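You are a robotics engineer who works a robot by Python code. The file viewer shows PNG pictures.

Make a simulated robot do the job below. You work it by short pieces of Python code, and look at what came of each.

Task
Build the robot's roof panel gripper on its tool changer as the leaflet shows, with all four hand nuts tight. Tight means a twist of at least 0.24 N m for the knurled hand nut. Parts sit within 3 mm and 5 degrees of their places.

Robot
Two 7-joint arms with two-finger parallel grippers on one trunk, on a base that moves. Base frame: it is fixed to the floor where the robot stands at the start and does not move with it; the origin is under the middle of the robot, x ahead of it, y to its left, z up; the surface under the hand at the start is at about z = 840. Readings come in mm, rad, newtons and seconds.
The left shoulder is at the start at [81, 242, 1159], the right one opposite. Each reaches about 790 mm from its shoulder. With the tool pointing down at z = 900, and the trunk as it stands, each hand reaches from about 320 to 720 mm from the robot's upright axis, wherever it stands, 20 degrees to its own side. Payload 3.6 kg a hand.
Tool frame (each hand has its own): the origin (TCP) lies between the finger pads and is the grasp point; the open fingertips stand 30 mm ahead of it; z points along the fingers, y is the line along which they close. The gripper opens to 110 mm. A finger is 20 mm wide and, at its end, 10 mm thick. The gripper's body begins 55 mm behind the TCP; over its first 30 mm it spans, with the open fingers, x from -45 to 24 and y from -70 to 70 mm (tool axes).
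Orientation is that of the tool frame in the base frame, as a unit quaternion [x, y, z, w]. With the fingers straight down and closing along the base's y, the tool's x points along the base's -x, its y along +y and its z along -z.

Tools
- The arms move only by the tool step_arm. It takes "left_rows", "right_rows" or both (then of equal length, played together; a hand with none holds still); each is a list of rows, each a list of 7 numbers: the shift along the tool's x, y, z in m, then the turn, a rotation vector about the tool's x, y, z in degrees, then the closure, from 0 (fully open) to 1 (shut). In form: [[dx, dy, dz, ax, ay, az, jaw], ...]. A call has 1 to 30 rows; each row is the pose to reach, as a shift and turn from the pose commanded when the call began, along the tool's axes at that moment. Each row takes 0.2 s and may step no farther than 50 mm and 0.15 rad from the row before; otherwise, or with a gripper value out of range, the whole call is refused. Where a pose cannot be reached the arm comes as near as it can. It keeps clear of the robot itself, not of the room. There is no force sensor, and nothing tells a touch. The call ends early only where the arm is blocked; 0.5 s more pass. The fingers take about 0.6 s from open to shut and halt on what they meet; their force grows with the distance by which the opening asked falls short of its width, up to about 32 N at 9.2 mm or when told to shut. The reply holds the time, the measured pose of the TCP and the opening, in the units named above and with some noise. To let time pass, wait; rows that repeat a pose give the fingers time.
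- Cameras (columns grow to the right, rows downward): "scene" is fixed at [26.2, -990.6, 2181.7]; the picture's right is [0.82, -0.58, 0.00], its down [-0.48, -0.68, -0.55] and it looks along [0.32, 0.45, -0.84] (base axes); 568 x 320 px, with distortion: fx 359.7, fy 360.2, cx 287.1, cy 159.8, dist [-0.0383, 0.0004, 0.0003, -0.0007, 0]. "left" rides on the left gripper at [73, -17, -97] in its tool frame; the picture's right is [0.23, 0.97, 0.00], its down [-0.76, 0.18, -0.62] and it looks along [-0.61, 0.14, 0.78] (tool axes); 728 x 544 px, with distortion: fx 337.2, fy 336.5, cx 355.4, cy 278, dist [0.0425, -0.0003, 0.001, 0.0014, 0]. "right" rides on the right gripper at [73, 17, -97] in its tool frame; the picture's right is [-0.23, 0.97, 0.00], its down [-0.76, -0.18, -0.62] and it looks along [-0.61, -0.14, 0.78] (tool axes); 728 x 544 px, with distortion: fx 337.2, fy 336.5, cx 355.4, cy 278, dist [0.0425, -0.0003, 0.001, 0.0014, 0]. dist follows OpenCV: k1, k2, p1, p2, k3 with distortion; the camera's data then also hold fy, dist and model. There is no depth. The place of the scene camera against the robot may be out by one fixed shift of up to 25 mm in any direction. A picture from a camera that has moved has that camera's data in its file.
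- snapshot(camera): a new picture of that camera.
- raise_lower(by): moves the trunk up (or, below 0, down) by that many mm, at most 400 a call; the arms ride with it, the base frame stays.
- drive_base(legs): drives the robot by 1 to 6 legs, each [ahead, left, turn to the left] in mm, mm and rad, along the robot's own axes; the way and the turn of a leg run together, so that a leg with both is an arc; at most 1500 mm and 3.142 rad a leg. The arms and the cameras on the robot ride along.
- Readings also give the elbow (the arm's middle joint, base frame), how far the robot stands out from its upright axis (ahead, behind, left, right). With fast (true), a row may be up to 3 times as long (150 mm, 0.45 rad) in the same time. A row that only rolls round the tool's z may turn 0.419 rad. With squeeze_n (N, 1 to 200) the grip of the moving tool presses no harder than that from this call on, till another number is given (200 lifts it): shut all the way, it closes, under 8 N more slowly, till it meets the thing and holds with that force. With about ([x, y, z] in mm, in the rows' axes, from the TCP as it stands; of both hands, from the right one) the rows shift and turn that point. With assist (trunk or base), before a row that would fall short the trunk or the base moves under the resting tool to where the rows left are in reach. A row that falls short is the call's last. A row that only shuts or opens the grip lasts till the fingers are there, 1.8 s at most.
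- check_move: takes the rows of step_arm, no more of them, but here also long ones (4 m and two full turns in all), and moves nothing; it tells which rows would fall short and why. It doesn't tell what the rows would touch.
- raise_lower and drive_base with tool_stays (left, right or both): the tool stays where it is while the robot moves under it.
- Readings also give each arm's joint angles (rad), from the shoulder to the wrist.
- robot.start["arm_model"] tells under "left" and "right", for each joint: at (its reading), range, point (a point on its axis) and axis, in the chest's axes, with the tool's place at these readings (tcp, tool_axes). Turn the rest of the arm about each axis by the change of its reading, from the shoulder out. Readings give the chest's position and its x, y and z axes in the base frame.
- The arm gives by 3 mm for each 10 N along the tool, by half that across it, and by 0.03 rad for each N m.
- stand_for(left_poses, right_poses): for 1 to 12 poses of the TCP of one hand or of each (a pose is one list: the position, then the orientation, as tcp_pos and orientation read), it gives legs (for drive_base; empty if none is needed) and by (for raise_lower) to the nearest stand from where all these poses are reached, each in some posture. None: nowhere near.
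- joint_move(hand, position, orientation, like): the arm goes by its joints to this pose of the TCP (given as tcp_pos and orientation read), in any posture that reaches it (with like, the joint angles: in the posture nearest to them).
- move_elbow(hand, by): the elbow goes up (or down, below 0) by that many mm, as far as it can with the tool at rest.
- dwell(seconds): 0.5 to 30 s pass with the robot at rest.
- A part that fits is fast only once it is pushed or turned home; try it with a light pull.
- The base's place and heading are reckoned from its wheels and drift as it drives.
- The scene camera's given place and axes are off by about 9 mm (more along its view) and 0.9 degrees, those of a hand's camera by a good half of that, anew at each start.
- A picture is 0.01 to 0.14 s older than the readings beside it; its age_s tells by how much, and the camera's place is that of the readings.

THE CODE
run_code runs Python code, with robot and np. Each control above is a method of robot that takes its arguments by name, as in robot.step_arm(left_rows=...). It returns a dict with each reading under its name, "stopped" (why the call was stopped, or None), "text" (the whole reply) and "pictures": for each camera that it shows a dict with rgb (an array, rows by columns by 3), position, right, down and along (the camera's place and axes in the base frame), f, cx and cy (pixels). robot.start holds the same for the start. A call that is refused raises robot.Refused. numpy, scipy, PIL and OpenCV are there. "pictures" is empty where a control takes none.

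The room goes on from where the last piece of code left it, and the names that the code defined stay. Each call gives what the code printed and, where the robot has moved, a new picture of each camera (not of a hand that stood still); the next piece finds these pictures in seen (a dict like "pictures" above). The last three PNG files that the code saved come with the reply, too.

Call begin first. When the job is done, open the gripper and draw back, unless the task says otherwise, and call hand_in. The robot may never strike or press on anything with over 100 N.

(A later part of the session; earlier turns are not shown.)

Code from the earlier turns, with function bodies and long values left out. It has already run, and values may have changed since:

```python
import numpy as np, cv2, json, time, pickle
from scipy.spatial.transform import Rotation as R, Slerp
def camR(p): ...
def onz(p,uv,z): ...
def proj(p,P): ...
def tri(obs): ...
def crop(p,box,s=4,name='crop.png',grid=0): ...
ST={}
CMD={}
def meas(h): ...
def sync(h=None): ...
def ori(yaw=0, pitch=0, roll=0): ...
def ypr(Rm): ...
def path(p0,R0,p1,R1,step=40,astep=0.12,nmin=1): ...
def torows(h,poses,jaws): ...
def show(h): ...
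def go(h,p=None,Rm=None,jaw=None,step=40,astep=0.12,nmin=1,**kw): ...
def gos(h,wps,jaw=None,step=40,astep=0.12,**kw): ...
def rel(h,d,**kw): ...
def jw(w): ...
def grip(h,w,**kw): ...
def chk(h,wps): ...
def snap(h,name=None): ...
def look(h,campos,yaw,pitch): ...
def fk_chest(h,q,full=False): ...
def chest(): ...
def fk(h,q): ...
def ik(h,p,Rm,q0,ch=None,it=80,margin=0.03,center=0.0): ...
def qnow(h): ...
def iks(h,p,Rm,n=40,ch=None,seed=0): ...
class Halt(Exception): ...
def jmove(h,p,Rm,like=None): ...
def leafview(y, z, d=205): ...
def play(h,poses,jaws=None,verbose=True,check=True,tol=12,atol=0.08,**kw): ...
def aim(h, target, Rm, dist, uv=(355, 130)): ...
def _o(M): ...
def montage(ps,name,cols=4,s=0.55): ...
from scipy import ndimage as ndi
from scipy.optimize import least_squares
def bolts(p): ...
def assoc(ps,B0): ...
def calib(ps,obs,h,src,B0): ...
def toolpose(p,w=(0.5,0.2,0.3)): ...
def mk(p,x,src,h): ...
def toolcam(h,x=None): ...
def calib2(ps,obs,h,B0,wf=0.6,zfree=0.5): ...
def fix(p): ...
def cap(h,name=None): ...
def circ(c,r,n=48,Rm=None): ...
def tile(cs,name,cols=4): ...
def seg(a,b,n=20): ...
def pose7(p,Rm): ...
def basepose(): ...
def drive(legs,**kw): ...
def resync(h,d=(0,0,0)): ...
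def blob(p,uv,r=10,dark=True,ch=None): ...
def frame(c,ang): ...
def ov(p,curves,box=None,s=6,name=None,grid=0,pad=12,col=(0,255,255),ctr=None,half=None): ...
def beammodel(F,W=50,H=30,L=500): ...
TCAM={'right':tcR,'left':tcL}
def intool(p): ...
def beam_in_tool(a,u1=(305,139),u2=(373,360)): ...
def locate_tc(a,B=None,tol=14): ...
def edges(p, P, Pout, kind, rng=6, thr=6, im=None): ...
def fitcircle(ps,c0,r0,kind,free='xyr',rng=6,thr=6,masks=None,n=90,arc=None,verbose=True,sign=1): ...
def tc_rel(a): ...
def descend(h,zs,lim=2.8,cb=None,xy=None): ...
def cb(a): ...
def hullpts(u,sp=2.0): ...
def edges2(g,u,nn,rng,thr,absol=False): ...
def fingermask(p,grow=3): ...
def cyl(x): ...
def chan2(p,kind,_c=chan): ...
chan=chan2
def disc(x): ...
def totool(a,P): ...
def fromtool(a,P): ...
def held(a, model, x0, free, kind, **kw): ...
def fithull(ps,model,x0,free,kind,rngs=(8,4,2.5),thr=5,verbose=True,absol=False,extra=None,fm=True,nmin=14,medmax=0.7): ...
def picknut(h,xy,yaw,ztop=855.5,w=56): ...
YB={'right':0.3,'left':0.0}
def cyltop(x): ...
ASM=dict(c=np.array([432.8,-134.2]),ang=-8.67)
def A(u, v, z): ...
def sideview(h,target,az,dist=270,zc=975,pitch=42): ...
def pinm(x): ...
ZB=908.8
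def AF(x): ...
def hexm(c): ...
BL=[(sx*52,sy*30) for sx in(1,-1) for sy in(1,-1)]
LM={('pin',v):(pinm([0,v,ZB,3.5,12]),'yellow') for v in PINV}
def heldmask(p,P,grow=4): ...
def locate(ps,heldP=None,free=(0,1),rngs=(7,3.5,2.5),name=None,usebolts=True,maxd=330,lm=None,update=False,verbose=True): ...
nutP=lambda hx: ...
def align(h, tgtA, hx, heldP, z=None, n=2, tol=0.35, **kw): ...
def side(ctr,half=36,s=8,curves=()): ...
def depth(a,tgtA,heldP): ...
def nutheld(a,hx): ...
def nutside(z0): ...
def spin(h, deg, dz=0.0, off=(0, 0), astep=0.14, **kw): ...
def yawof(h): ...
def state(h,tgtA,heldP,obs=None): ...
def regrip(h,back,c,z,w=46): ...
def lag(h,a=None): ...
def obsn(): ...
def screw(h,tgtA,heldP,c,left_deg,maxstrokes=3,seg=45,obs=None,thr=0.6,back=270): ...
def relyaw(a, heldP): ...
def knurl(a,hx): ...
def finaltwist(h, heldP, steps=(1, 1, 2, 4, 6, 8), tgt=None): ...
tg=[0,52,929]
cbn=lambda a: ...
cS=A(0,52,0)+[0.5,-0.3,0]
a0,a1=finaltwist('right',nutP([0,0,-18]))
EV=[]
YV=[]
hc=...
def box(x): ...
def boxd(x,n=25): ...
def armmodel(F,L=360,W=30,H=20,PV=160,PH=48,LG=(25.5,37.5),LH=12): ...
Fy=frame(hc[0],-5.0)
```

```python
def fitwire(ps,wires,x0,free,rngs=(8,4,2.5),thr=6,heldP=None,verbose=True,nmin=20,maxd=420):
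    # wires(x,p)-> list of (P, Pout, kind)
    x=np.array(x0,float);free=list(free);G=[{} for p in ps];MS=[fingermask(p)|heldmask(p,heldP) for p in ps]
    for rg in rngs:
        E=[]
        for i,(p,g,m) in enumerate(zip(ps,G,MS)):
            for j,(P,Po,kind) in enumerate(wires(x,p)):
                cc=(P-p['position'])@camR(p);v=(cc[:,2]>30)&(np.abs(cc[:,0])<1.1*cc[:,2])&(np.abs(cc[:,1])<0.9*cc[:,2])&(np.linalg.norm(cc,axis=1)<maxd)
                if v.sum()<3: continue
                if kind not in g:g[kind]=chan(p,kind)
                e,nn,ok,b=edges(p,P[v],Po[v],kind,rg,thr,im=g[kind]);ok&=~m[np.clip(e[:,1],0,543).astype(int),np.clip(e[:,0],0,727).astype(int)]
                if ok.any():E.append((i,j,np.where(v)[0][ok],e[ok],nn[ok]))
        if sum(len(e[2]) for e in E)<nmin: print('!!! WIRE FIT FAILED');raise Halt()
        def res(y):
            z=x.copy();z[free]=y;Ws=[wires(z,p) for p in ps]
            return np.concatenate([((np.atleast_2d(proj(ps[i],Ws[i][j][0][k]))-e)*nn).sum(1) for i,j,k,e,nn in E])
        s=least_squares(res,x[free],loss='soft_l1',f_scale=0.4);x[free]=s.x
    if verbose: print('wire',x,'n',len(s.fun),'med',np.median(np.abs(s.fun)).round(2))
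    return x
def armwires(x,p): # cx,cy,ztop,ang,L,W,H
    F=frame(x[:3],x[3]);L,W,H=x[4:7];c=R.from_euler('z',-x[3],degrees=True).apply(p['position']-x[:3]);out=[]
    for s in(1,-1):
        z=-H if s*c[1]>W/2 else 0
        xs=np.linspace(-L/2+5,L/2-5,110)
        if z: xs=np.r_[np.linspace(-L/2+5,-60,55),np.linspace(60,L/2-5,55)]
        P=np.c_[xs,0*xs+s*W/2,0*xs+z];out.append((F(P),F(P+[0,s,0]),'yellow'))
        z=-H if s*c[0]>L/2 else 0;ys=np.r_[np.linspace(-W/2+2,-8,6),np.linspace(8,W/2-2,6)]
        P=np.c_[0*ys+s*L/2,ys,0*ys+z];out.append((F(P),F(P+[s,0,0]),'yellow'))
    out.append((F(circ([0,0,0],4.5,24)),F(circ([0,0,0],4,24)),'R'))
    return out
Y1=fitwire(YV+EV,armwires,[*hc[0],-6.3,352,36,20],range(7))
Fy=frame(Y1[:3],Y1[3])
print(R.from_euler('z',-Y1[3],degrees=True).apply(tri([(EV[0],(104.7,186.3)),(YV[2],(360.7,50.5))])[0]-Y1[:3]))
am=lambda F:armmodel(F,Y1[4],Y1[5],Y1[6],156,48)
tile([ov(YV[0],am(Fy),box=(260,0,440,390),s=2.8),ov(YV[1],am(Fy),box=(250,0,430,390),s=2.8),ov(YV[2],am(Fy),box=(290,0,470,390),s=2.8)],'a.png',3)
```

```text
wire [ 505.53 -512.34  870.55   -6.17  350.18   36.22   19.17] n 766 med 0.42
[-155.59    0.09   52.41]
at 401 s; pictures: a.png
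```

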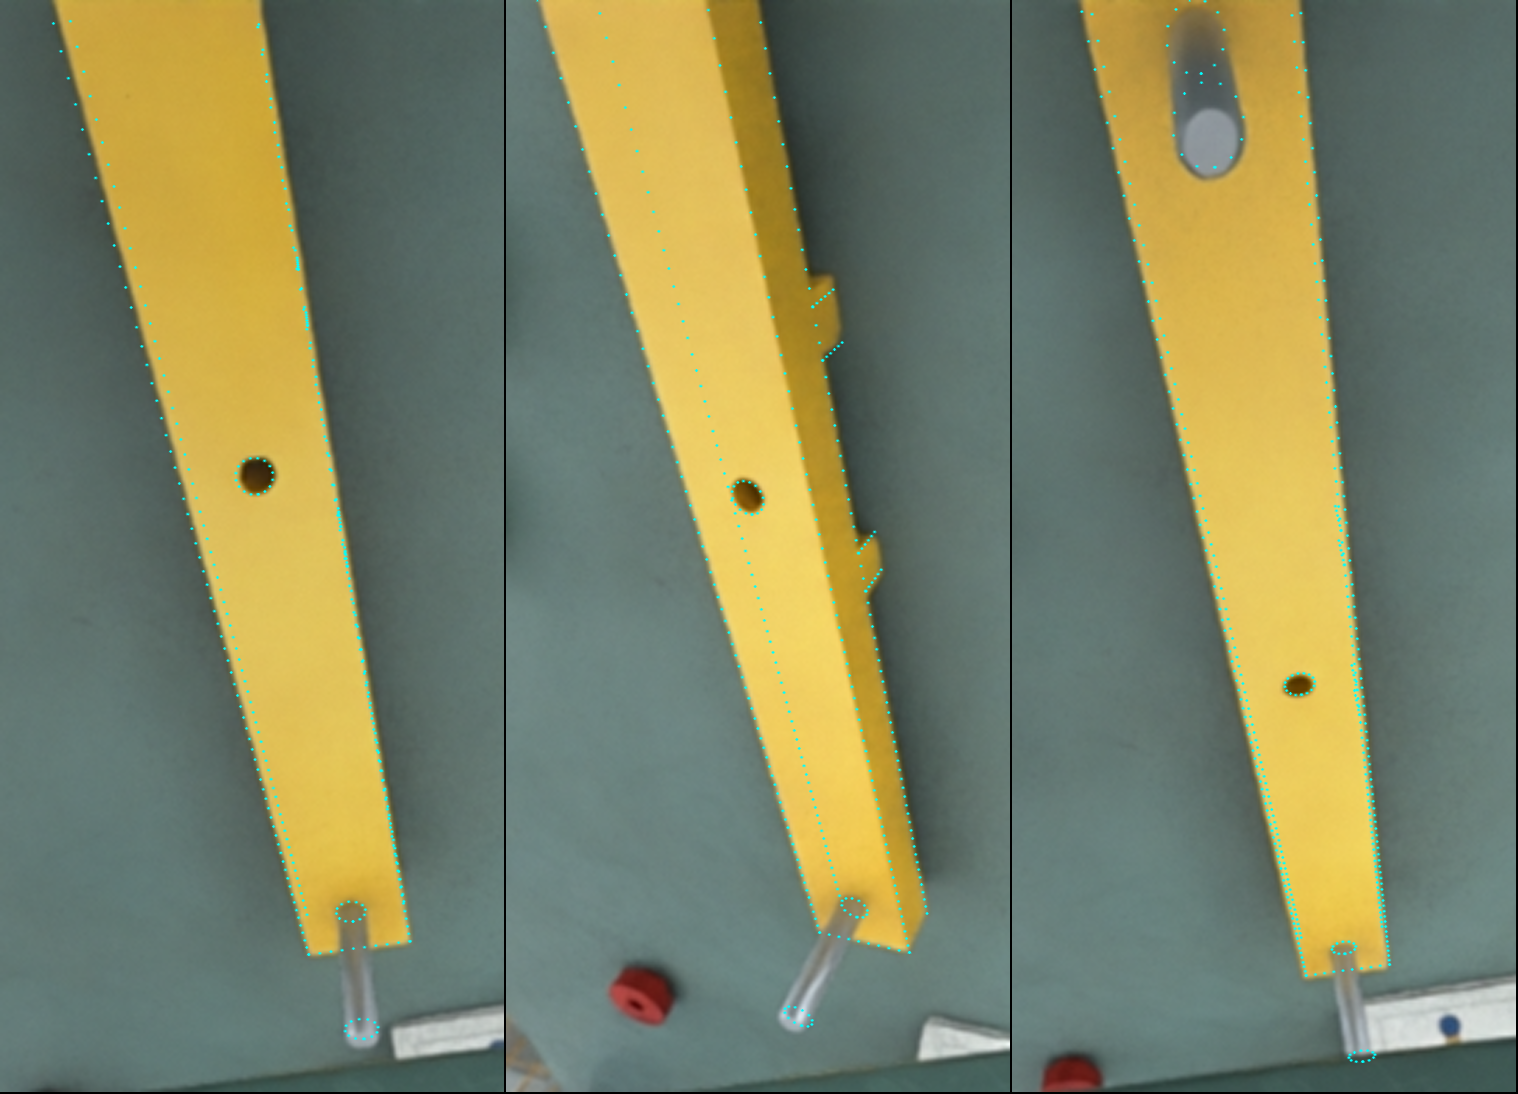

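```python
def upframe(a):
    t=TCAM[a['cam']];F=np.diag([-1.,1,-1]);q=dict(t,rgb=a['rgb'],cam=a['cam'],w=a['w'])
    for k in('position','right','down','along'): q[k]=F@t[k]
    return q
def pickarm(h,Y,w=62):
    go(h,[Y[0],Y[1],max(CMD[h][0][2],980)],ori(Y[3]),jaw=jw(w),verbose=False)
    go(h,[Y[0],Y[1],925],verbose=False)
    a=cap(h);x=fitwire([a],armwires,[Y[0],Y[1],871.3,Y[3],350,36,20],[0,1,3],rngs=(10,5,2.5),nmin=80);d=totool(a,x[:3]);print('in tool',d)
    if np.linalg.norm(x[:2]-Y[:2])>6: raise Halt()
    tgt=CMD[h][0]+CMD[h][1].apply([d[0],d[1]-YB[h],0]);tgt[2]=885
    dyaw=x[3]-ypr(a['tool'][1])[0]
    go(h,tgt,ori(yawof(h)+dyaw),step=15)
    a=cap(h);fitwire([upframe(a)],armwires,[0,0,-13.7,0,350,36,20],[0,1,2,3],nmin=40)
    grip(h,0)
    if ST[h+'_gripper_width']<30: raise Halt()
    rel(h,[0,0,30],step=12)
    a=cap(h);q=upframe(a);x=fitwire([q],armwires,[0,0,-13.7,0,350,36,20],[0,1,2,3],nmin=40);ov(q,am(frame(x[:3],x[3])),box=(200,0,480,390),s=2.5,name='a.png');return x
hy=pickarm('right',Y1)
```

```text
wire [ 503.65 -512.12  871.3    -6.4   350.     36.     20.  ] n 158 med 0.12
in tool [ 2.87 -0.27 53.25]
right pos [ 502.2 -513.2  883.4] ypr [-6.65 -0.01  0.11] w 61.7 err [-0.42 -0.61 -1.6 ] [ 0.11 -0.01 -0.18] t 404.4
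wire [  2.34   1.11 -13.06   0.24 350.    36.    20.  ] n 110 med 0.15
right pos [ 502.6 -513.1  883.6] ypr [-6.65 -0.12  0.11] w 35.4 err [-0.02 -0.51 -1.4 ] [ 0.12  0.11 -0.18] t 405.0
right pos [ 503.  -511.6  914.2] ypr [-6.65 -0.12  0.11] w 35.5 err [ 0.38  0.99 -0.8 ] [ 0.12  0.11 -0.18] t 406.1
wire [  2.34  -0.03 -13.57   0.13 350.    36.    20.  ] n 76 med 0.12
at 406 s; pictures: scene, right, a.png
```

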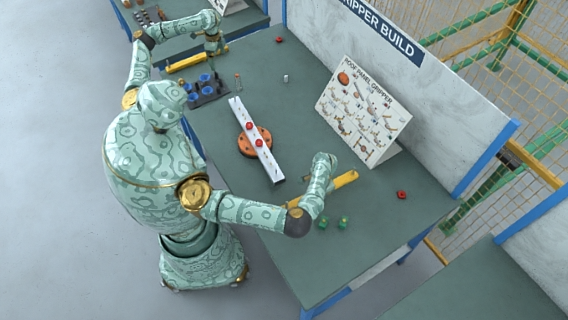

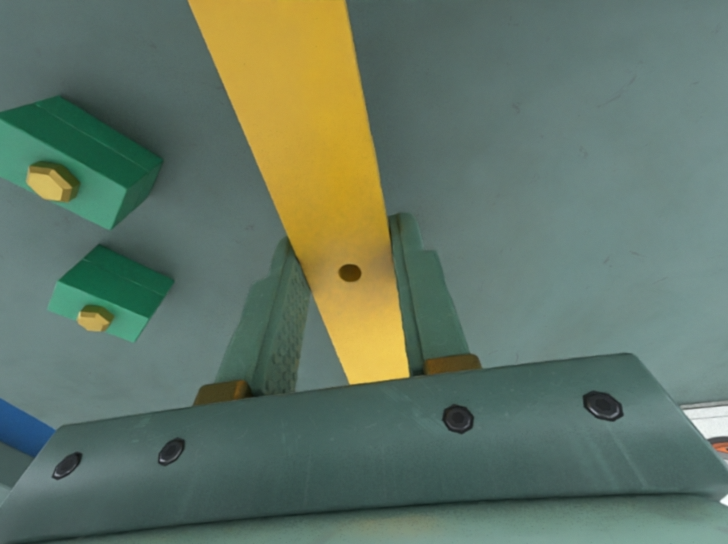

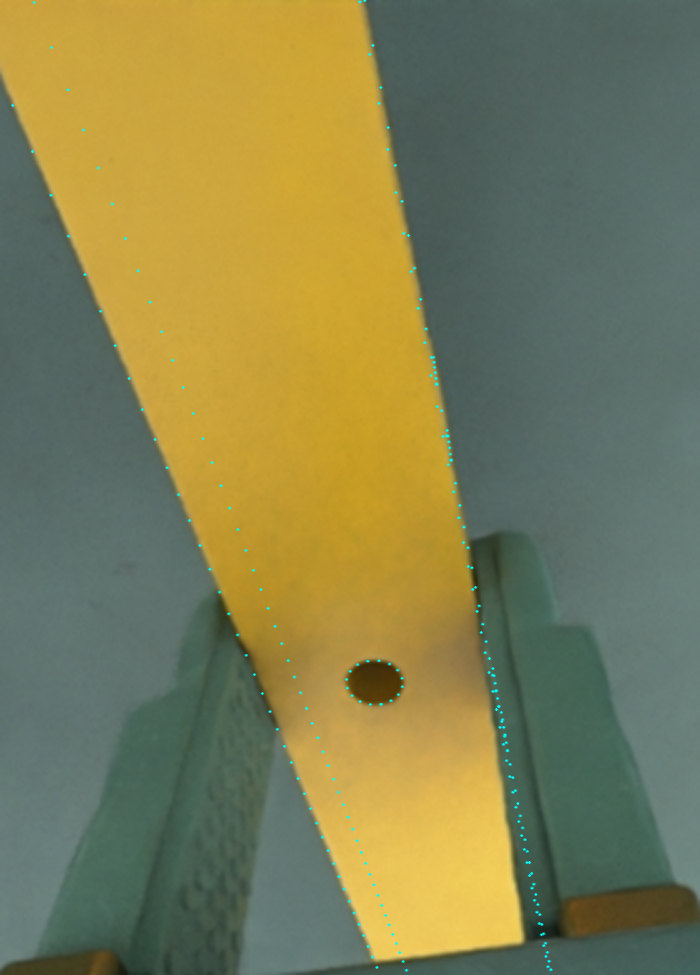

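```python
F=locate(EV[0],free=(0,1,2,3));e3=F([0,-221,0]);
x=fithull(EV,lambda x:np.vstack([circ(x[:3],x[3],24),circ([x[0],x[1],x[2]+x[4]-1.5],x[3],24),circ([x[0],x[1],x[2]+x[4]],x[3]-1,24)]),[e3[0],e3[1],ZB,3.7,40],[1,3,4],'dark',rngs=(3,2.5),medmax=2,absol=True);print(x[:2]-e3[:2])
armP=lambda hy: boxd([hy[0],hy[1],hy[2],hy[3],170,36,20])
go('right',np.r_[CMD['right'][0][:2],1010])
tg=[0,-221,949]
go('right',A(-hy[0],-221,1010),ori(ASM['ang']))
a,e=align('right',tg,hy,armP(hy),z=990,name='a.png')
F=locate(a,armP(hy),free=(0,1,2,3));print(totool(a,F(tg)),relyaw(a,armP(hy))[0])
```

```text
locate [ 433.57 -134.22   -1.96   -8.52] d [ 0.77 -0.02] [('pin', -104.4), ('pin', -128.4), ('pin', -169)] bolts 1 med 0.2
fit [ 400.85 -353.04  908.8     3.73   37.25] n [38] med 0.36
[ 0.   -0.26]
right pos [ 501.6 -512.8 1007.9] ypr [-6.54 -0.24  0.22] w 35.5 err [-1.02 -0.21 -2.1 ] [ 0.24  0.22 -0.06] t 407.2
right pos [ 396.4 -353.6 1009.6] ypr [-8.6  -0.22 -0.13] w 35.5 err [-0.77 -1.28 -0.4 ] [-0.1   0.24  0.07] t 408.6
locate [ 433.86 -133.47    0.     -8.67] d [1.06 0.73] [('pin', -104.4), ('pin', -128.4), ('pin', -169)] bolts 0 med 0.36
  target in tool [-3.95  1.67 61.11] offset [-1.61  1.71]
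  target in tool [-1.98 -0.33 40.6 ] offset [ 0.37 -0.29]
  target in tool [-1.94 -0.37 40.8 ] offset [ 0.4  -0.34]
locate [ 434.27 -133.78    0.03   -9.11] d [1.47 0.42] [('pin', -104.4), ('pin', -128.4), ('pin', -169)] bolts 0 med 0.28
[-1.23 -0.36 40.78] -0.570422872158202
at 410 s; pictures: scene, right, a.png
```

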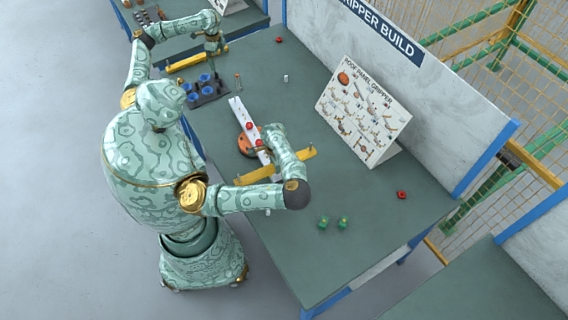

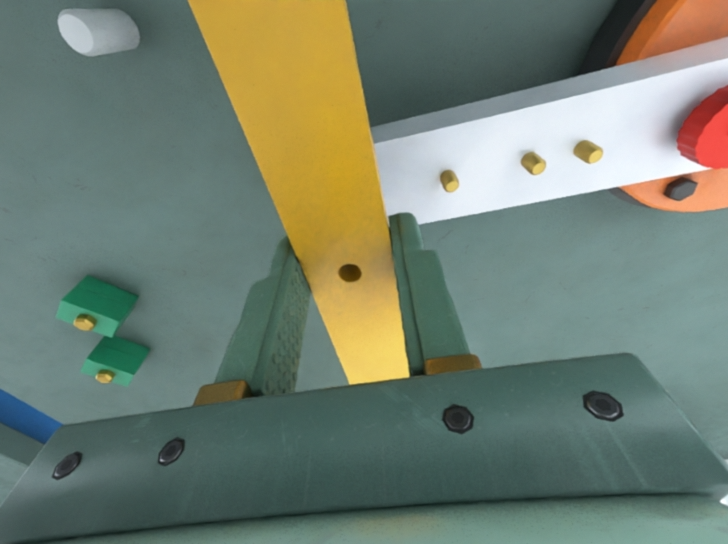

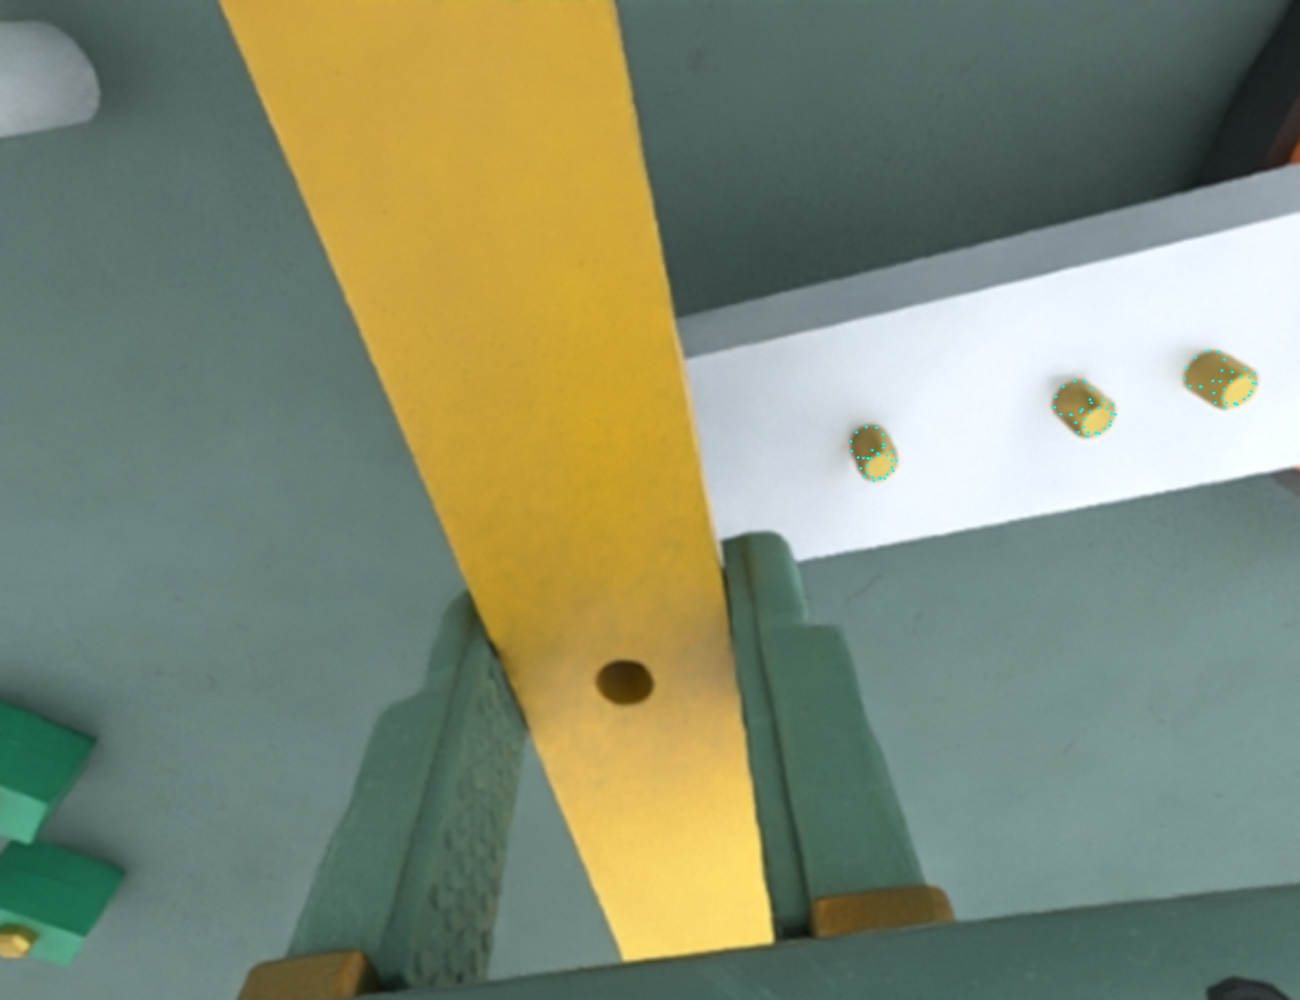

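```python
def locate(ps,heldP=None,free=(0,1,3),rngs=(7,3.5,2.5),name=None,usebolts=True,maxd=330,lm=None,update=False,verbose=True,wires=None):
    if isinstance(ps,dict): ps=[ps]
    lm=LM if lm is None else lm; wires=WIRES if wires is None else wires
    x=np.array([*ASM['c'],0,ASM['ang']]);free=list(free)
    MS=[fingermask(p)|heldmask(p,heldP) for p in ps];G=[{} for p in ps]
    BO=[]
    if usebolts:
        for p,m in zip(ps,MS):
            try: uv=bolts(p)
            except Exception: continue
            for bl in BL:
                u=proj(p,AF(x)([*bl,881.8]))
                if len(uv) and np.linalg.norm(uv-u,axis=1).min()<14:
                    k=np.linalg.norm(uv-u,axis=1).argmin()
                    if not m[max(int(uv[k][1])-9,0):int(uv[k][1])+10,max(int(uv[k][0])-9,0):int(uv[k][0])+10].any(): BO.append((p,bl,uv[k]))
    for it,rg in enumerate(rngs):
        E=[];EW=[]
        for p,m,g in zip(ps,MS,G):
            for key,(P,kind) in lm.items():
                W=AF(x)(P);cc=(W.mean(0)-p['position'])@camR(p)
                if cc[2]<40 or np.linalg.norm(cc)>maxd or abs(cc[0])>1.05*cc[2] or abs(cc[1])>0.85*cc[2]: continue
                if kind not in g: g[kind]=chan(p,kind)
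                q,nn=hullpts(proj(p,W));e,ok=edges2(g[kind],q,nn,rg,7)
                ok&=~m[np.clip(q[:,1],0,543).astype(int),np.clip(q[:,0],0,727).astype(int)]
                if ok.mean()>0.55: E.append((p,key,P,e[ok],nn[ok]))
            cam=R.from_euler('z',-x[3],degrees=True).apply(p['position']-np.r_[x[:2],0])
            for P,Po,kind in wires(cam):
                W=AF(x)(P);cc=(W-p['position'])@camR(p);v=(cc[:,2]>30)&(np.abs(cc[:,0])<1.05*cc[:,2])&(np.abs(cc[:,1])<0.85*cc[:,2])&(np.linalg.norm(cc,axis=1)<maxd)
                if v.sum()<3: continue
                if kind not in g:g[kind]=chan(p,kind)
                e,nn,ok,b=edges(p,W[v],AF(x)(Po[v]),kind,rg,7,im=g[kind]);ok&=~m[np.clip(e[:,1],0,543).astype(int),np.clip(e[:,0],0,727).astype(int)]
                if ok.sum()>3:EW.append((p,P[v][ok],e[ok],nn[ok]))
        if not E and not BO and not EW: print('!!! no landmarks');raise Halt()
        fr=free if it>0 else [k for k in free if k<2]
        def res(y):
            z=x.copy();z[fr]=y;F=AF(z)
            return np.concatenate([(nn@proj(p,F(P)).T).max(1)-(nn*e).sum(1) for p,k,P,e,nn in E]+[np.tile(proj(p,F([*bl,881.8]))-uv,10) for p,bl,uv in BO]+[((proj(p,F(P))-e)*nn).sum(1) for p,P,e,nn in EW])
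        s=least_squares(res,x[fr],loss='cauchy' if it>0 else 'soft_l1',f_scale=0.6);x[fr]=s.x
    if verbose: print('locate',x,'d',x[:2]-ASM['c'],[k[1] for _,k,*_ in E],'bolts',len(BO),'edge pts',sum(len(e[1]) for e in EW),'med',np.median(np.abs(s.fun)).round(2))
    if name: ov(ps[0],[AF(x)(P)[::2] for P,_ in lm.values()]+[AF(x)(P) for p,P,e,nn in EW if p is ps[0]],box=(60,0,668,400),s=2.2,name=name)
    if update: ASM['c']=x[:2].copy();ASM['ang']=x[3]
    return AF(x)
def beamwires(cam):
    vs=np.linspace(-196,196,130);return [(np.c_[0*vs+s*25,vs,0*vs+ZB],np.c_[0*vs+s*26,vs,0*vs+ZB],'lum') for s in(1,-1)]
WIRES=beamwires
for fr in((0,1,3),(0,1,2,3)):
    F=locate(a,armP(hy),free=fr);print(totool(a,F(tg)))
print(relyaw(a,armP(hy))[0])
```

```text
locate [ 434.15 -133.73    0.     -9.02] d [1.35 0.47] [-104.4, -128.4, -169] bolts 0 edge pts 93 med 0.32
[-1.45 -0.33 40.8 ]
locate [ 433.62 -134.21    1.4    -9.04] d [ 0.82 -0.01] [-104.4, -128.4, -169] bolts 0 edge pts 93 med 0.46
[-0.92 -0.88 39.4 ]
-0.4986264589801341
at 410 s; pictures: none, as the robot has not moved
```

```python
p=CMD['right'][0]+CMD['right'][1].apply([0.7,-0.3,0]);p[2]=985
go('right',p,ori(yawof('right')-0.4))
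def cby(a):
    x=fitwire([upframe(a)],armwires,hy,[0,1,2,3],nmin=40,verbose=False,rngs=(4,2.5));F=locate(a,armP(hy),verbose=False);return totool(a,F(tg)),x[:4]
print(cby(cap('right')))
descend('right',[981,978,975,970,962,956,952,948,944,942,940],lim=2.6,cb=cby)
```

```text
right pos [ 397.2 -351.6  984.3] ypr [-9.06 -0.13  0.22] w 35.5 err [-0.67 -0.3  -0.7 ] [0.24 0.1  0.01] t 410.4
(array([-2.08,  0.23, 35.82]), array([  2.31,  -0.01, -13.47,   0.09]))
z 981.0 lag [ 0.72 -1.26 -0.58] [0.25 0.12 0.05] w 35.5 (array([-1.48, -0.08, 31.62]), array([  2.31,  -0.01, -13.46,   0.09]))
z 978.0 lag [-0.35 -0.8  -0.93] [0.24 0.13 0.03] w 35.5 (array([-2.08,  0.05, 28.38]), array([  2.31,  -0.01, -13.48,   0.1 ]))
z 975.0 lag [-0.47 -1.08 -0.83] [0.28 0.11 0.03] w 35.5 (array([-1.54,  0.1 , 25.45]), array([  2.31,  -0.  , -13.48,   0.09]))
z 970.0 lag [-0.67 -0.92  0.2 ] [0.2  0.12 0.07] w 35.5 (array([-2.66,  0.65, 21.13]), array([  2.36,  -0.01, -13.51,   0.09]))
z 962.0 lag [-1.71 -0.29 -0.82] [0.25 0.07 0.03] w 35.5 (array([-2.51, -0.42, 12.46]), array([  2.51,  -0.05, -13.49,   0.07]))
z 956.0 lag [-1.5  -0.87 -0.72] [ 0.22  0.09 -0.  ] w 35.5 (array([-2.6 , -0.42,  6.52]), array([  1.75,   0.01, -13.39,   0.1 ]))
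z 952.0 lag [-0.61  0.22 -0.85] [0.35 0.13 0.06] w 35.5 (array([-2.28, -0.28,  2.43]), array([  1.83,  -0.02, -13.52,   0.09]))
z 948.0 lag [-0.38  0.45 -0.26] [0.26 0.06 0.05] w 35.5 (array([-2.45, -0.19, -1.17]), array([  1.79,  -0.03, -13.52,   0.09]))
z 944.0 lag [ 0.11  0.01 -1.23] [0.23 0.09 0.01] w 35.5 (array([-1.47, -0.35, -5.81]), array([  1.99,  -0.05, -13.56,   0.07]))
z 942.0 lag [ 0.22 -0.04 -0.01] [0.23 0.08 0.1 ] w 35.5 (array([-1.5 , -0.16, -7.01]), array([  1.95,  -0.03, -13.51,   0.09]))
z 940.0 lag [0.17 0.1  1.96] [0.11 0.09 0.25] w 35.5 (array([-1.22, -0.51, -7.71]), array([  1.99,  -0.03, -13.52,   0.08]))
at 416 s; pictures: scene, right
```

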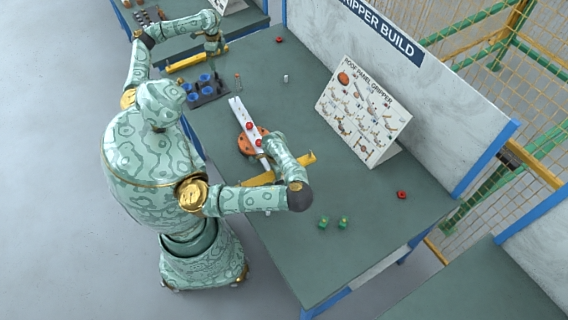

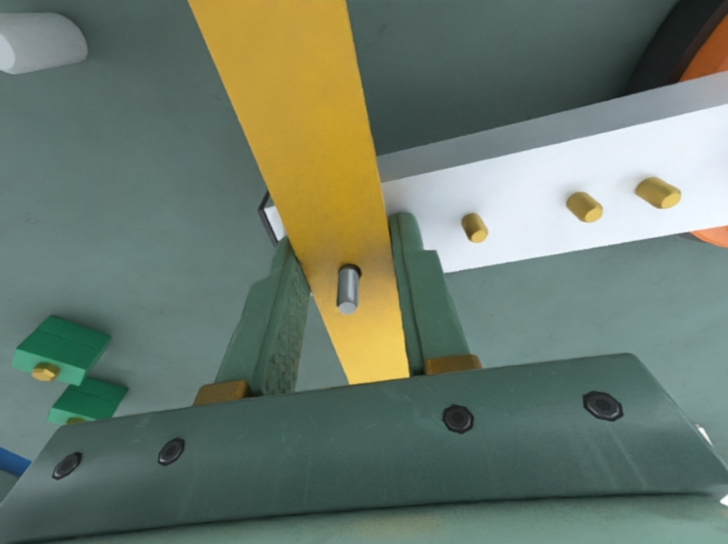

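```python
go('right',np.r_[CMD['right'][0][:2],942.5],verbose=False)
grip('right',56)
rel('right',[0,0,110],step=30)
a=cap('right','s0.png');Y1s=fitwire([a],armwires,[*A(0,-221,928.8),ASM['ang'],350,36,20],[0,1,2,3]);F=locate(a);print(F([0,-221,0]))
go('right',[420,-440,1110],ori(0),jaw=0)
go('left',[420,150,1110],ori(0))
drive([[12,300,0]]);resync('left');resync('right')
```

```text
right pos [ 397.6 -350.7  941.6] ypr [-8.95 -0.13  0.22] w 55.8 err [-0.27  0.6  -0.9 ] [0.24 0.1  0.12] t 417.2
right pos [ 397.4 -349.8 1049.5] ypr [-8.83 -0.13  0.22] w 55.8 err [-0.47  1.5  -3.  ] [0.24 0.1  0.24] t 418.6
wire [ 399.78 -351.13  930.74   -8.79  350.     36.     20.  ] n 179 med 0.09
locate [ 434.77 -133.63    0.     -8.91] d [1.97 0.57] [-104.4, -128.4, -169] bolts 0 edge pts 128 med 0.37
[ 400.53 -351.96    0.  ]
right pos [ 418.5 -441.1 1109.5] ypr [-0.11 -0.    0.11] w 109.8 err [-1.5 -1.1 -0.5] [ 0.11 -0.   -0.11] t 419.9
left pos [ 419.1  149.9 1111.9] ypr [ 0.    0.11 -0.11] w 109.9 err [-0.9 -0.1  1.9] [-0.11 -0.11  0.  ] t 422.0
['t: 424.3', 'trunk travel left (down, up): [-284.0, 479.0]', 'robot x, y, heading: [8.1, 127.8, 0.001]', 'stands out: [476.0, 275.0, 583.0, 562.0]'] None
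left pos [ 432.2  449.8 1111.1] ypr [ 0.11  0.11 -0.  ] w 109.9 err [-2.33  1.35  1.1 ] [-0.   -0.11  0.46] t 424.3
right pos [ 430.5 -140.4 1109.8] ypr [-0.11 -0.    0.11] w 109.8 err [-0.49  1.14 -0.2 ] [ 0.11 -0.    0.23] t 424.3
left pos [ 432.1  449.8 1111. ] ypr [-0.57  0.11  0.  ] w 109.9 err [-0.1  0.  -0.1] [-0.   -0.11 -0.23] t 425.0
right pos [ 430.6 -140.3 1109.8] ypr [-0.11 -0.    0.11] w 109.8 err [0. 0. 0.] [ 0.11 -0.    0.23] t 425.4
at 425 s; pictures: scene, right, left, s0.png
```

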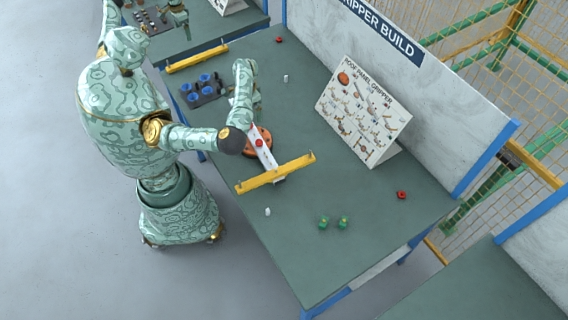

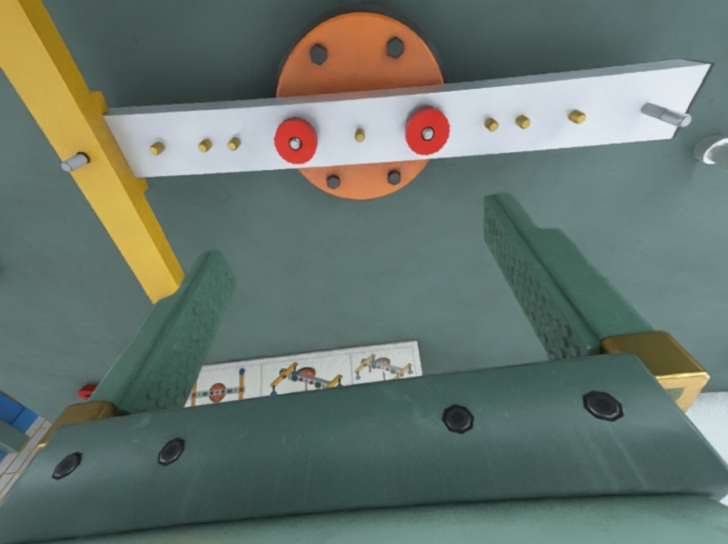

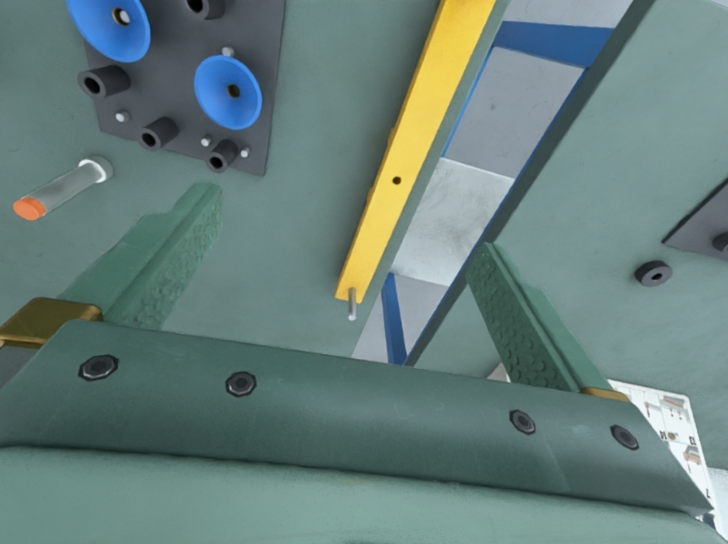

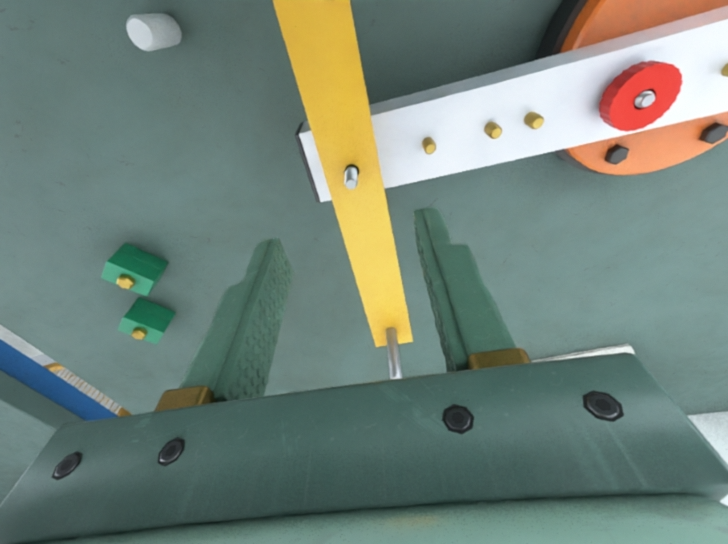

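```python
a=cap('right');F=locate(a,update=True,rngs=(10,4,2.5))
b=cap('left');c=onz(b,blob(b,(397,180),8),871.3);e=onz(b,(348,301),871.3);ang=np.degrees(np.arctan2(*(e-c)[[1,0]]));print(c,ang)
Y2=fitwire([b],armwires,[*c,ang,350,36,20],[0,1,3])
hy=pickarm('left',Y2)
```

```text
locate [ 435.04 -134.75    0.     -9.05] d [ 2.24 -0.55] [0, 104.4, -104.4, 128.4, -128.4] bolts 0 edge pts 160 med 0.19
[481.51 506.43 871.3 ] -4.335086815468695
wire [481.48 506.69 871.3   -4.74 350.    36.    20.  ] n 165 med 0.1
wire [481.01 506.68 871.3   -4.89 350.    36.    20.  ] n 131 med 0.29
in tool [ 0.56  0.64 54.78]
left pos [480.5 506.6 883.9] ypr [-5.16 -0.12  0.22] w 61.4 err [-0.47 -0.77 -1.1 ] [ 0.23  0.1  -0.15] t 429.7
wire [ -0.63  -0.49 -13.19   0.3  350.    36.    20.  ] n 113 med 0.09
left pos [480.3 507.  883.7] ypr [-5.16 -0.12  0.22] w 35.9 err [-0.67 -0.37 -1.3 ] [ 0.23  0.1  -0.15] t 430.6
left pos [480.9 507.5 915.7] ypr [-5.16 -0.12  0.22] w 35.9 err [-0.07  0.13  0.7 ] [ 0.23  0.1  -0.15] t 431.7
wire [  0.02   0.09 -13.32   0.24 350.    36.    20.  ] n 68 med 0.1
at 432 s; pictures: scene, left, a.png
```

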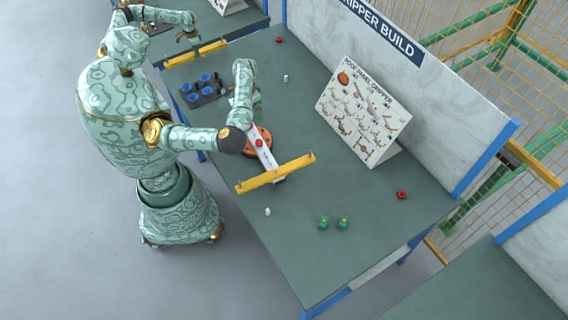

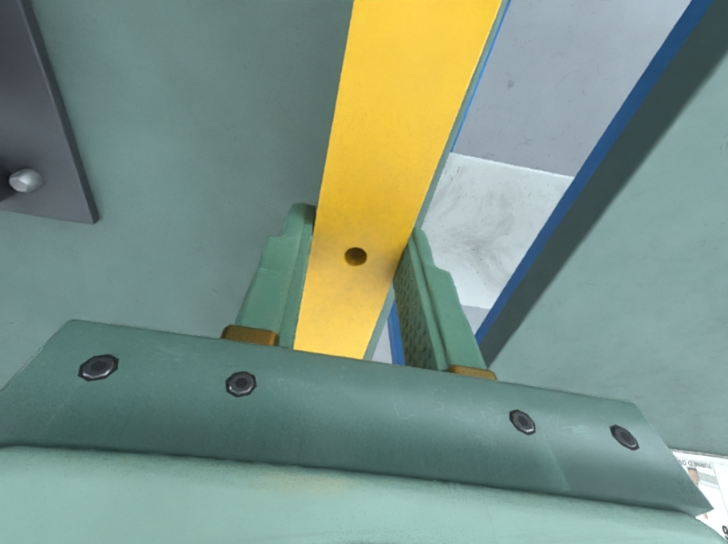

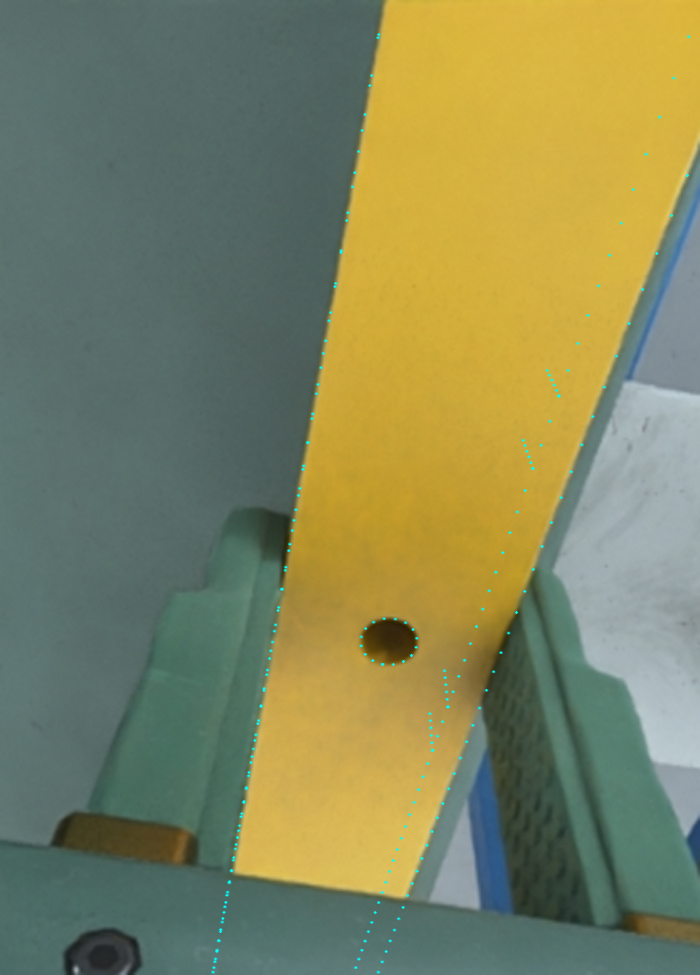

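```python
go('right',[420,-260,1120],ori(0))
go('left',np.r_[CMD['left'][0][:2],1020])
tg=[0,221,949]
go('left',A(-hy[0],221,1015),ori(ASM['ang']-0.2))
a,e=align('left',tg,hy,armP(hy),z=988,name='a.png',tol=0.6)
print(cby(a),relyaw(a,armP(hy))[0])
```

```text
right pos [ 419.7 -259.2 1120.4] ypr [-0.11 -0.    0.23] w 109.8 err [-0.3  0.8  0.4] [ 0.23 -0.   -0.11] t 433.0
left pos [ 478.2  508.2 1021. ] ypr [-5.16 -0.12  0.22] w 35.9 err [-2.77  0.83  1.  ] [ 0.23  0.1  -0.15] t 433.9
left pos [ 471.5   82.3 1015.4] ypr [-9.4 -0.   0. ] w 35.9 err [ 1.71 -1.2   0.4 ] [ 0.    0.   -0.15] t 436.8
locate [ 433.86 -137.4     0.     -8.97] d [-1.18 -2.65] [104.4, 128.4, 169] bolts 0 edge pts 104 med 0.45
  target in tool [ 2.18 -2.67 66.16] offset [ 2.2  -2.76]
  target in tool [-0.59  0.74 39.2 ] offset [-0.57  0.64]
  target in tool [-0.54  0.61 39.09] offset [-0.51  0.51]
(array([-0.54,  0.61, 39.09]), array([  0.05,   0.05, -13.21,   0.14])) 0.17668536121399447
at 438 s; pictures: scene, right, left, a.png
```

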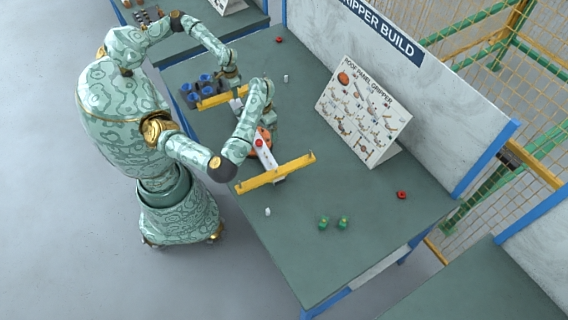

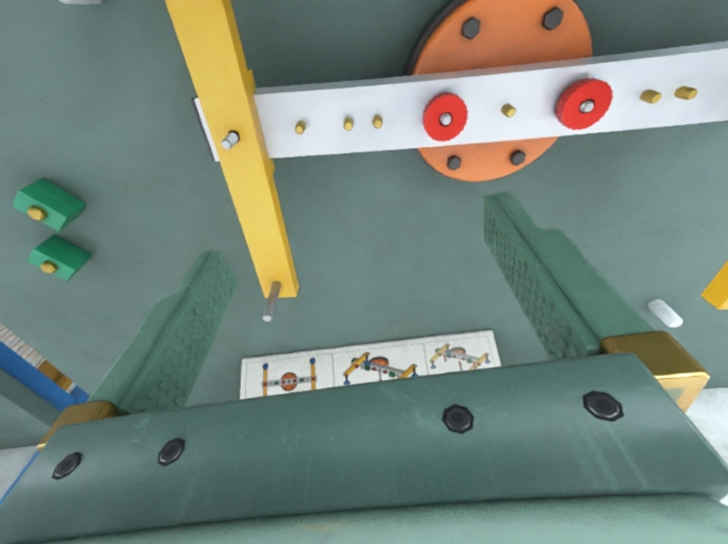

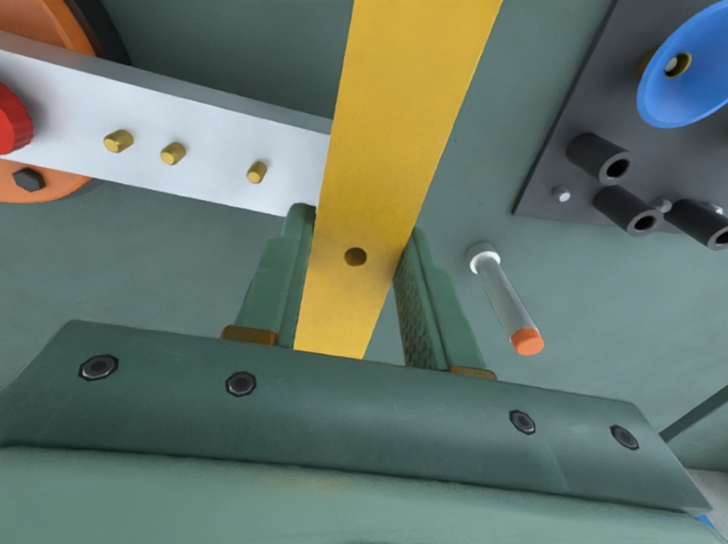

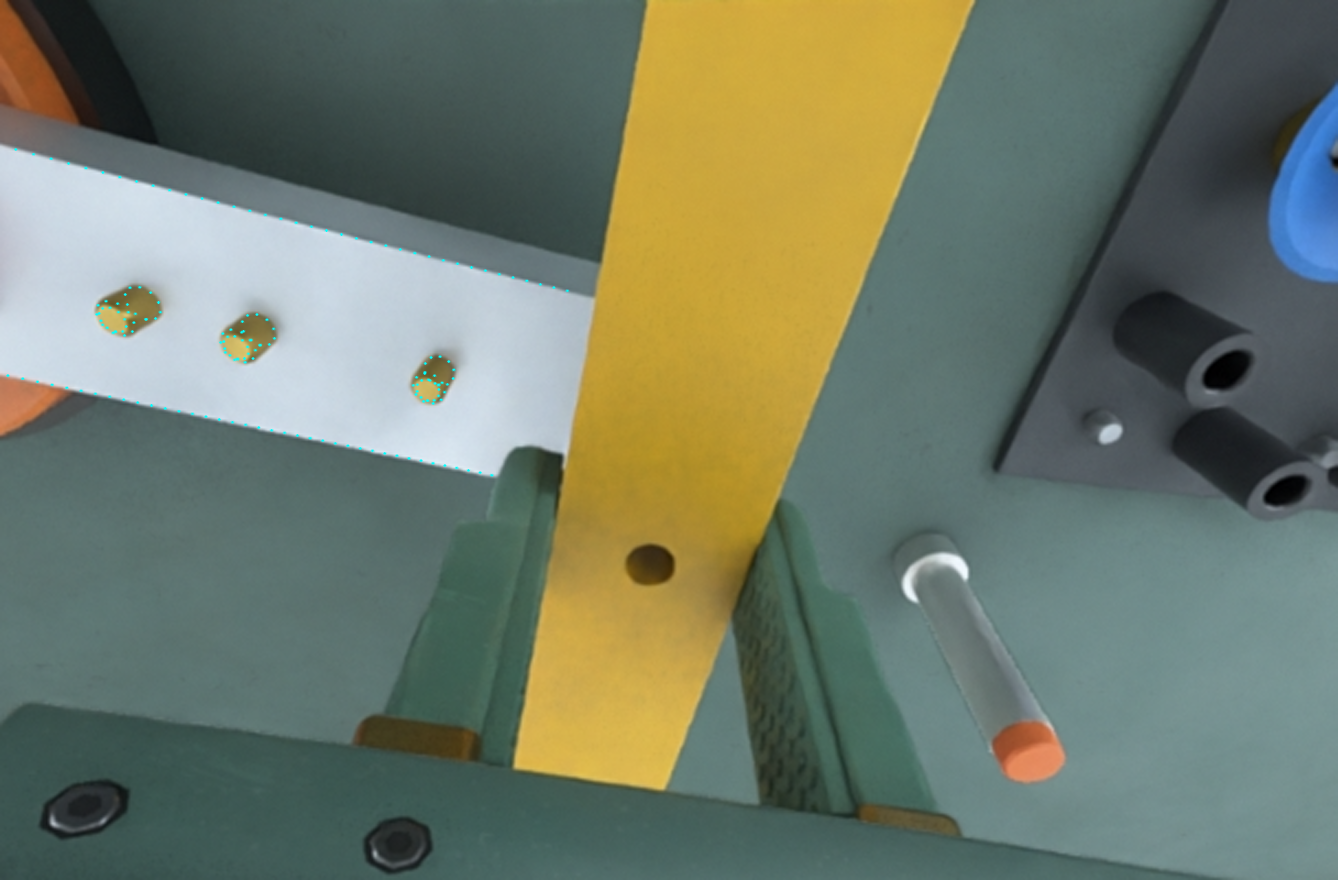

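```python
ok=descend('left',[984,980,977,974,968,960,954,950,945,942,940],lim=2.6,cb=cby)
```

```text
z 984.0 lag [ 1.59 -0.7   0.1 ] [-0.01 -0.07 -0.  ] w 35.9 (array([-0.13, -0.03, 35.07]), array([  0.04,   0.05, -13.2 ,   0.14]))
z 980.0 lag [ 1.69  1.08 -0.32] [0.03 0.04 0.05] w 35.9 (array([-0.25, -0.46, 30.79]), array([  0.05,   0.06, -13.22,   0.14]))
z 977.0 lag [ 0.35  0.01 -0.53] [-0.01 -0.05  0.04] w 35.9 (array([-0.8 , -0.06, 27.65]), array([  0.03,   0.05, -13.19,   0.13]))
z 974.0 lag [ 1.42  0.09 -0.37] [ 0.01 -0.1   0.09] w 35.9 (array([-0.92, -0.83, 24.76]), array([  0.06,   0.06, -13.2 ,   0.14]))
z 968.0 lag [ 0.79 -0.02  0.15] [-0.06 -0.02  0.01] w 35.9 (array([-0.98,  0.14, 19.1 ]), array([ -0.07,   0.05, -13.15,   0.14]))
z 960.0 lag [0.17 0.85 0.43] [-0.01 -0.09  0.05] w 35.9 (array([-0.69, -0.15, 11.28]), array([ -0.19,  -0.  , -13.04,   0.11]))
z 954.0 lag [0.97 0.04 0.08] [ 0.03 -0.01  0.02] w 35.9 (array([-0.53, -0.44,  5.06]), array([ -0.36,  -0.02, -13.1 ,   0.1 ]))
z 950.0 lag [ 1.15 -0.02  1.32] [ 0.03 -0.03  0.06] w 35.9 (array([-0.68,  0.09,  1.87]), array([ -0.4 ,   0.01, -13.14,   0.11]))
z 945.0 lag [0.77 0.25 1.05] [ 0.06 -0.07  0.06] w 35.9 (array([-0.8 , -0.2 , -3.31]), array([ -0.22,  -0.01, -13.09,   0.1 ]))
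z 942.0 lag [0.42 0.8  0.94] [ 0.07 -0.01  0.09] w 35.9 (array([-0.65, -0.72, -6.38]), array([ -0.09,  -0.01, -13.08,   0.1 ]))
z 940.0 lag [0.51 0.5  2.86] [0.15 0.08 0.07] w 35.9 (array([-0.33, -0.32, -7.12]), array([ -0.12,  -0.03, -13.07,   0.08]))
resting
at 444 s; pictures: scene, left
```

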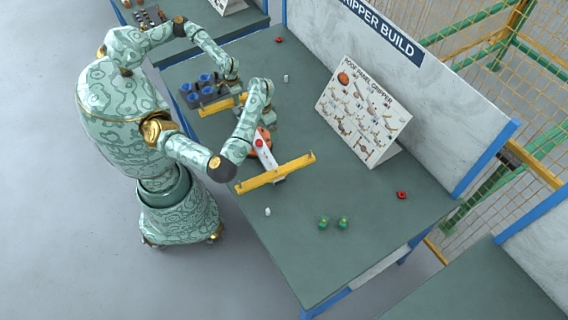

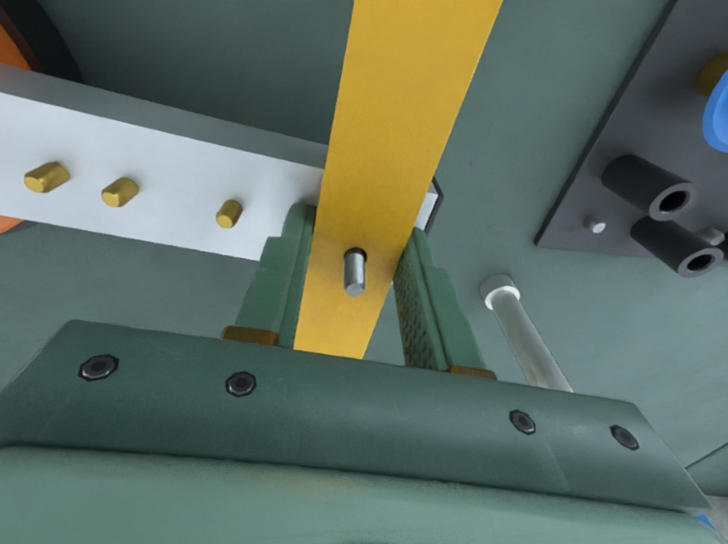

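```python
go('left',np.r_[CMD['left'][0][:2],942.5],verbose=False)
grip('left',56)
rel('left',[0,0,110],step=30)
a=cap('left','s0.png');Y2s=fitwire([a],armwires,[*A(0,221,928.8),ASM['ang'],350,36,20],[0,1,2,3]);F=locate(a,update=True);print(F([0,221,0]))
go('left',[600,300,1060],ori(-5,10),jaw=0);d0=cap('left','s1.png')
go('left',[680,400,1000],ori(-5,25));d1=cap('left')
def findcol(p,kind,thr,amin=30):
    g=chan(p,kind);m=(g>thr)&~fingermask(p,0);lab,n=ndi.label(m);out=[]
    for k in range(1,n+1):
        yy,xx=np.where(lab==k)
        if len(xx)>=amin: out.append((xx.mean(),yy.mean(),len(xx)))
    return out
for p in(d0,d1): print([(np.round(o),onz(p,o[:2],851)) for o in findcol(p,'redn',95)])
```

```text
left pos [468.1  80.9 942.9] ypr [-9.17 -0.13  0.22] w 56.0 err [ 0.26 -0.77  0.4 ] [0.24 0.1  0.08] t 445.4
left pos [ 470.1   80.9 1052. ] ypr [-9.18 -0.01  0.11] w 56.0 err [ 2.26 -0.77 -0.5 ] [ 0.11 -0.01  0.08] t 446.8
wire [468.44  81.36 930.16  -9.16 350.    36.    20.  ] n 195 med 0.1
locate [ 434.64 -137.08    0.     -9.01] d [-0.4  -2.32] [104.4, 128.4, 169] bolts 0 edge pts 122 med 0.32
[469.24  81.2    0.  ]
left pos [ 599.4  300.5 1061.8] ypr [-4.96 10.1   0.09] w 110.0 err [-0.6  0.5  1.8] [ 0.08 -0.11  0.06] t 448.7
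left pos [681.3 399.  998.4] ypr [-5.23 24.72  0.33] w 110.0 err [ 1.3 -1.  -1.6] [ 0.32  0.25 -0.1 ] t 450.0
[(array([384., 323., 262.]), array([928.5 , 384.98, 851.  ]))]
[(array([328., 258., 398.]), array([926.89, 384.34, 851.  ]))]
at 450 s; pictures: scene, left, s0.png, s1.png
```

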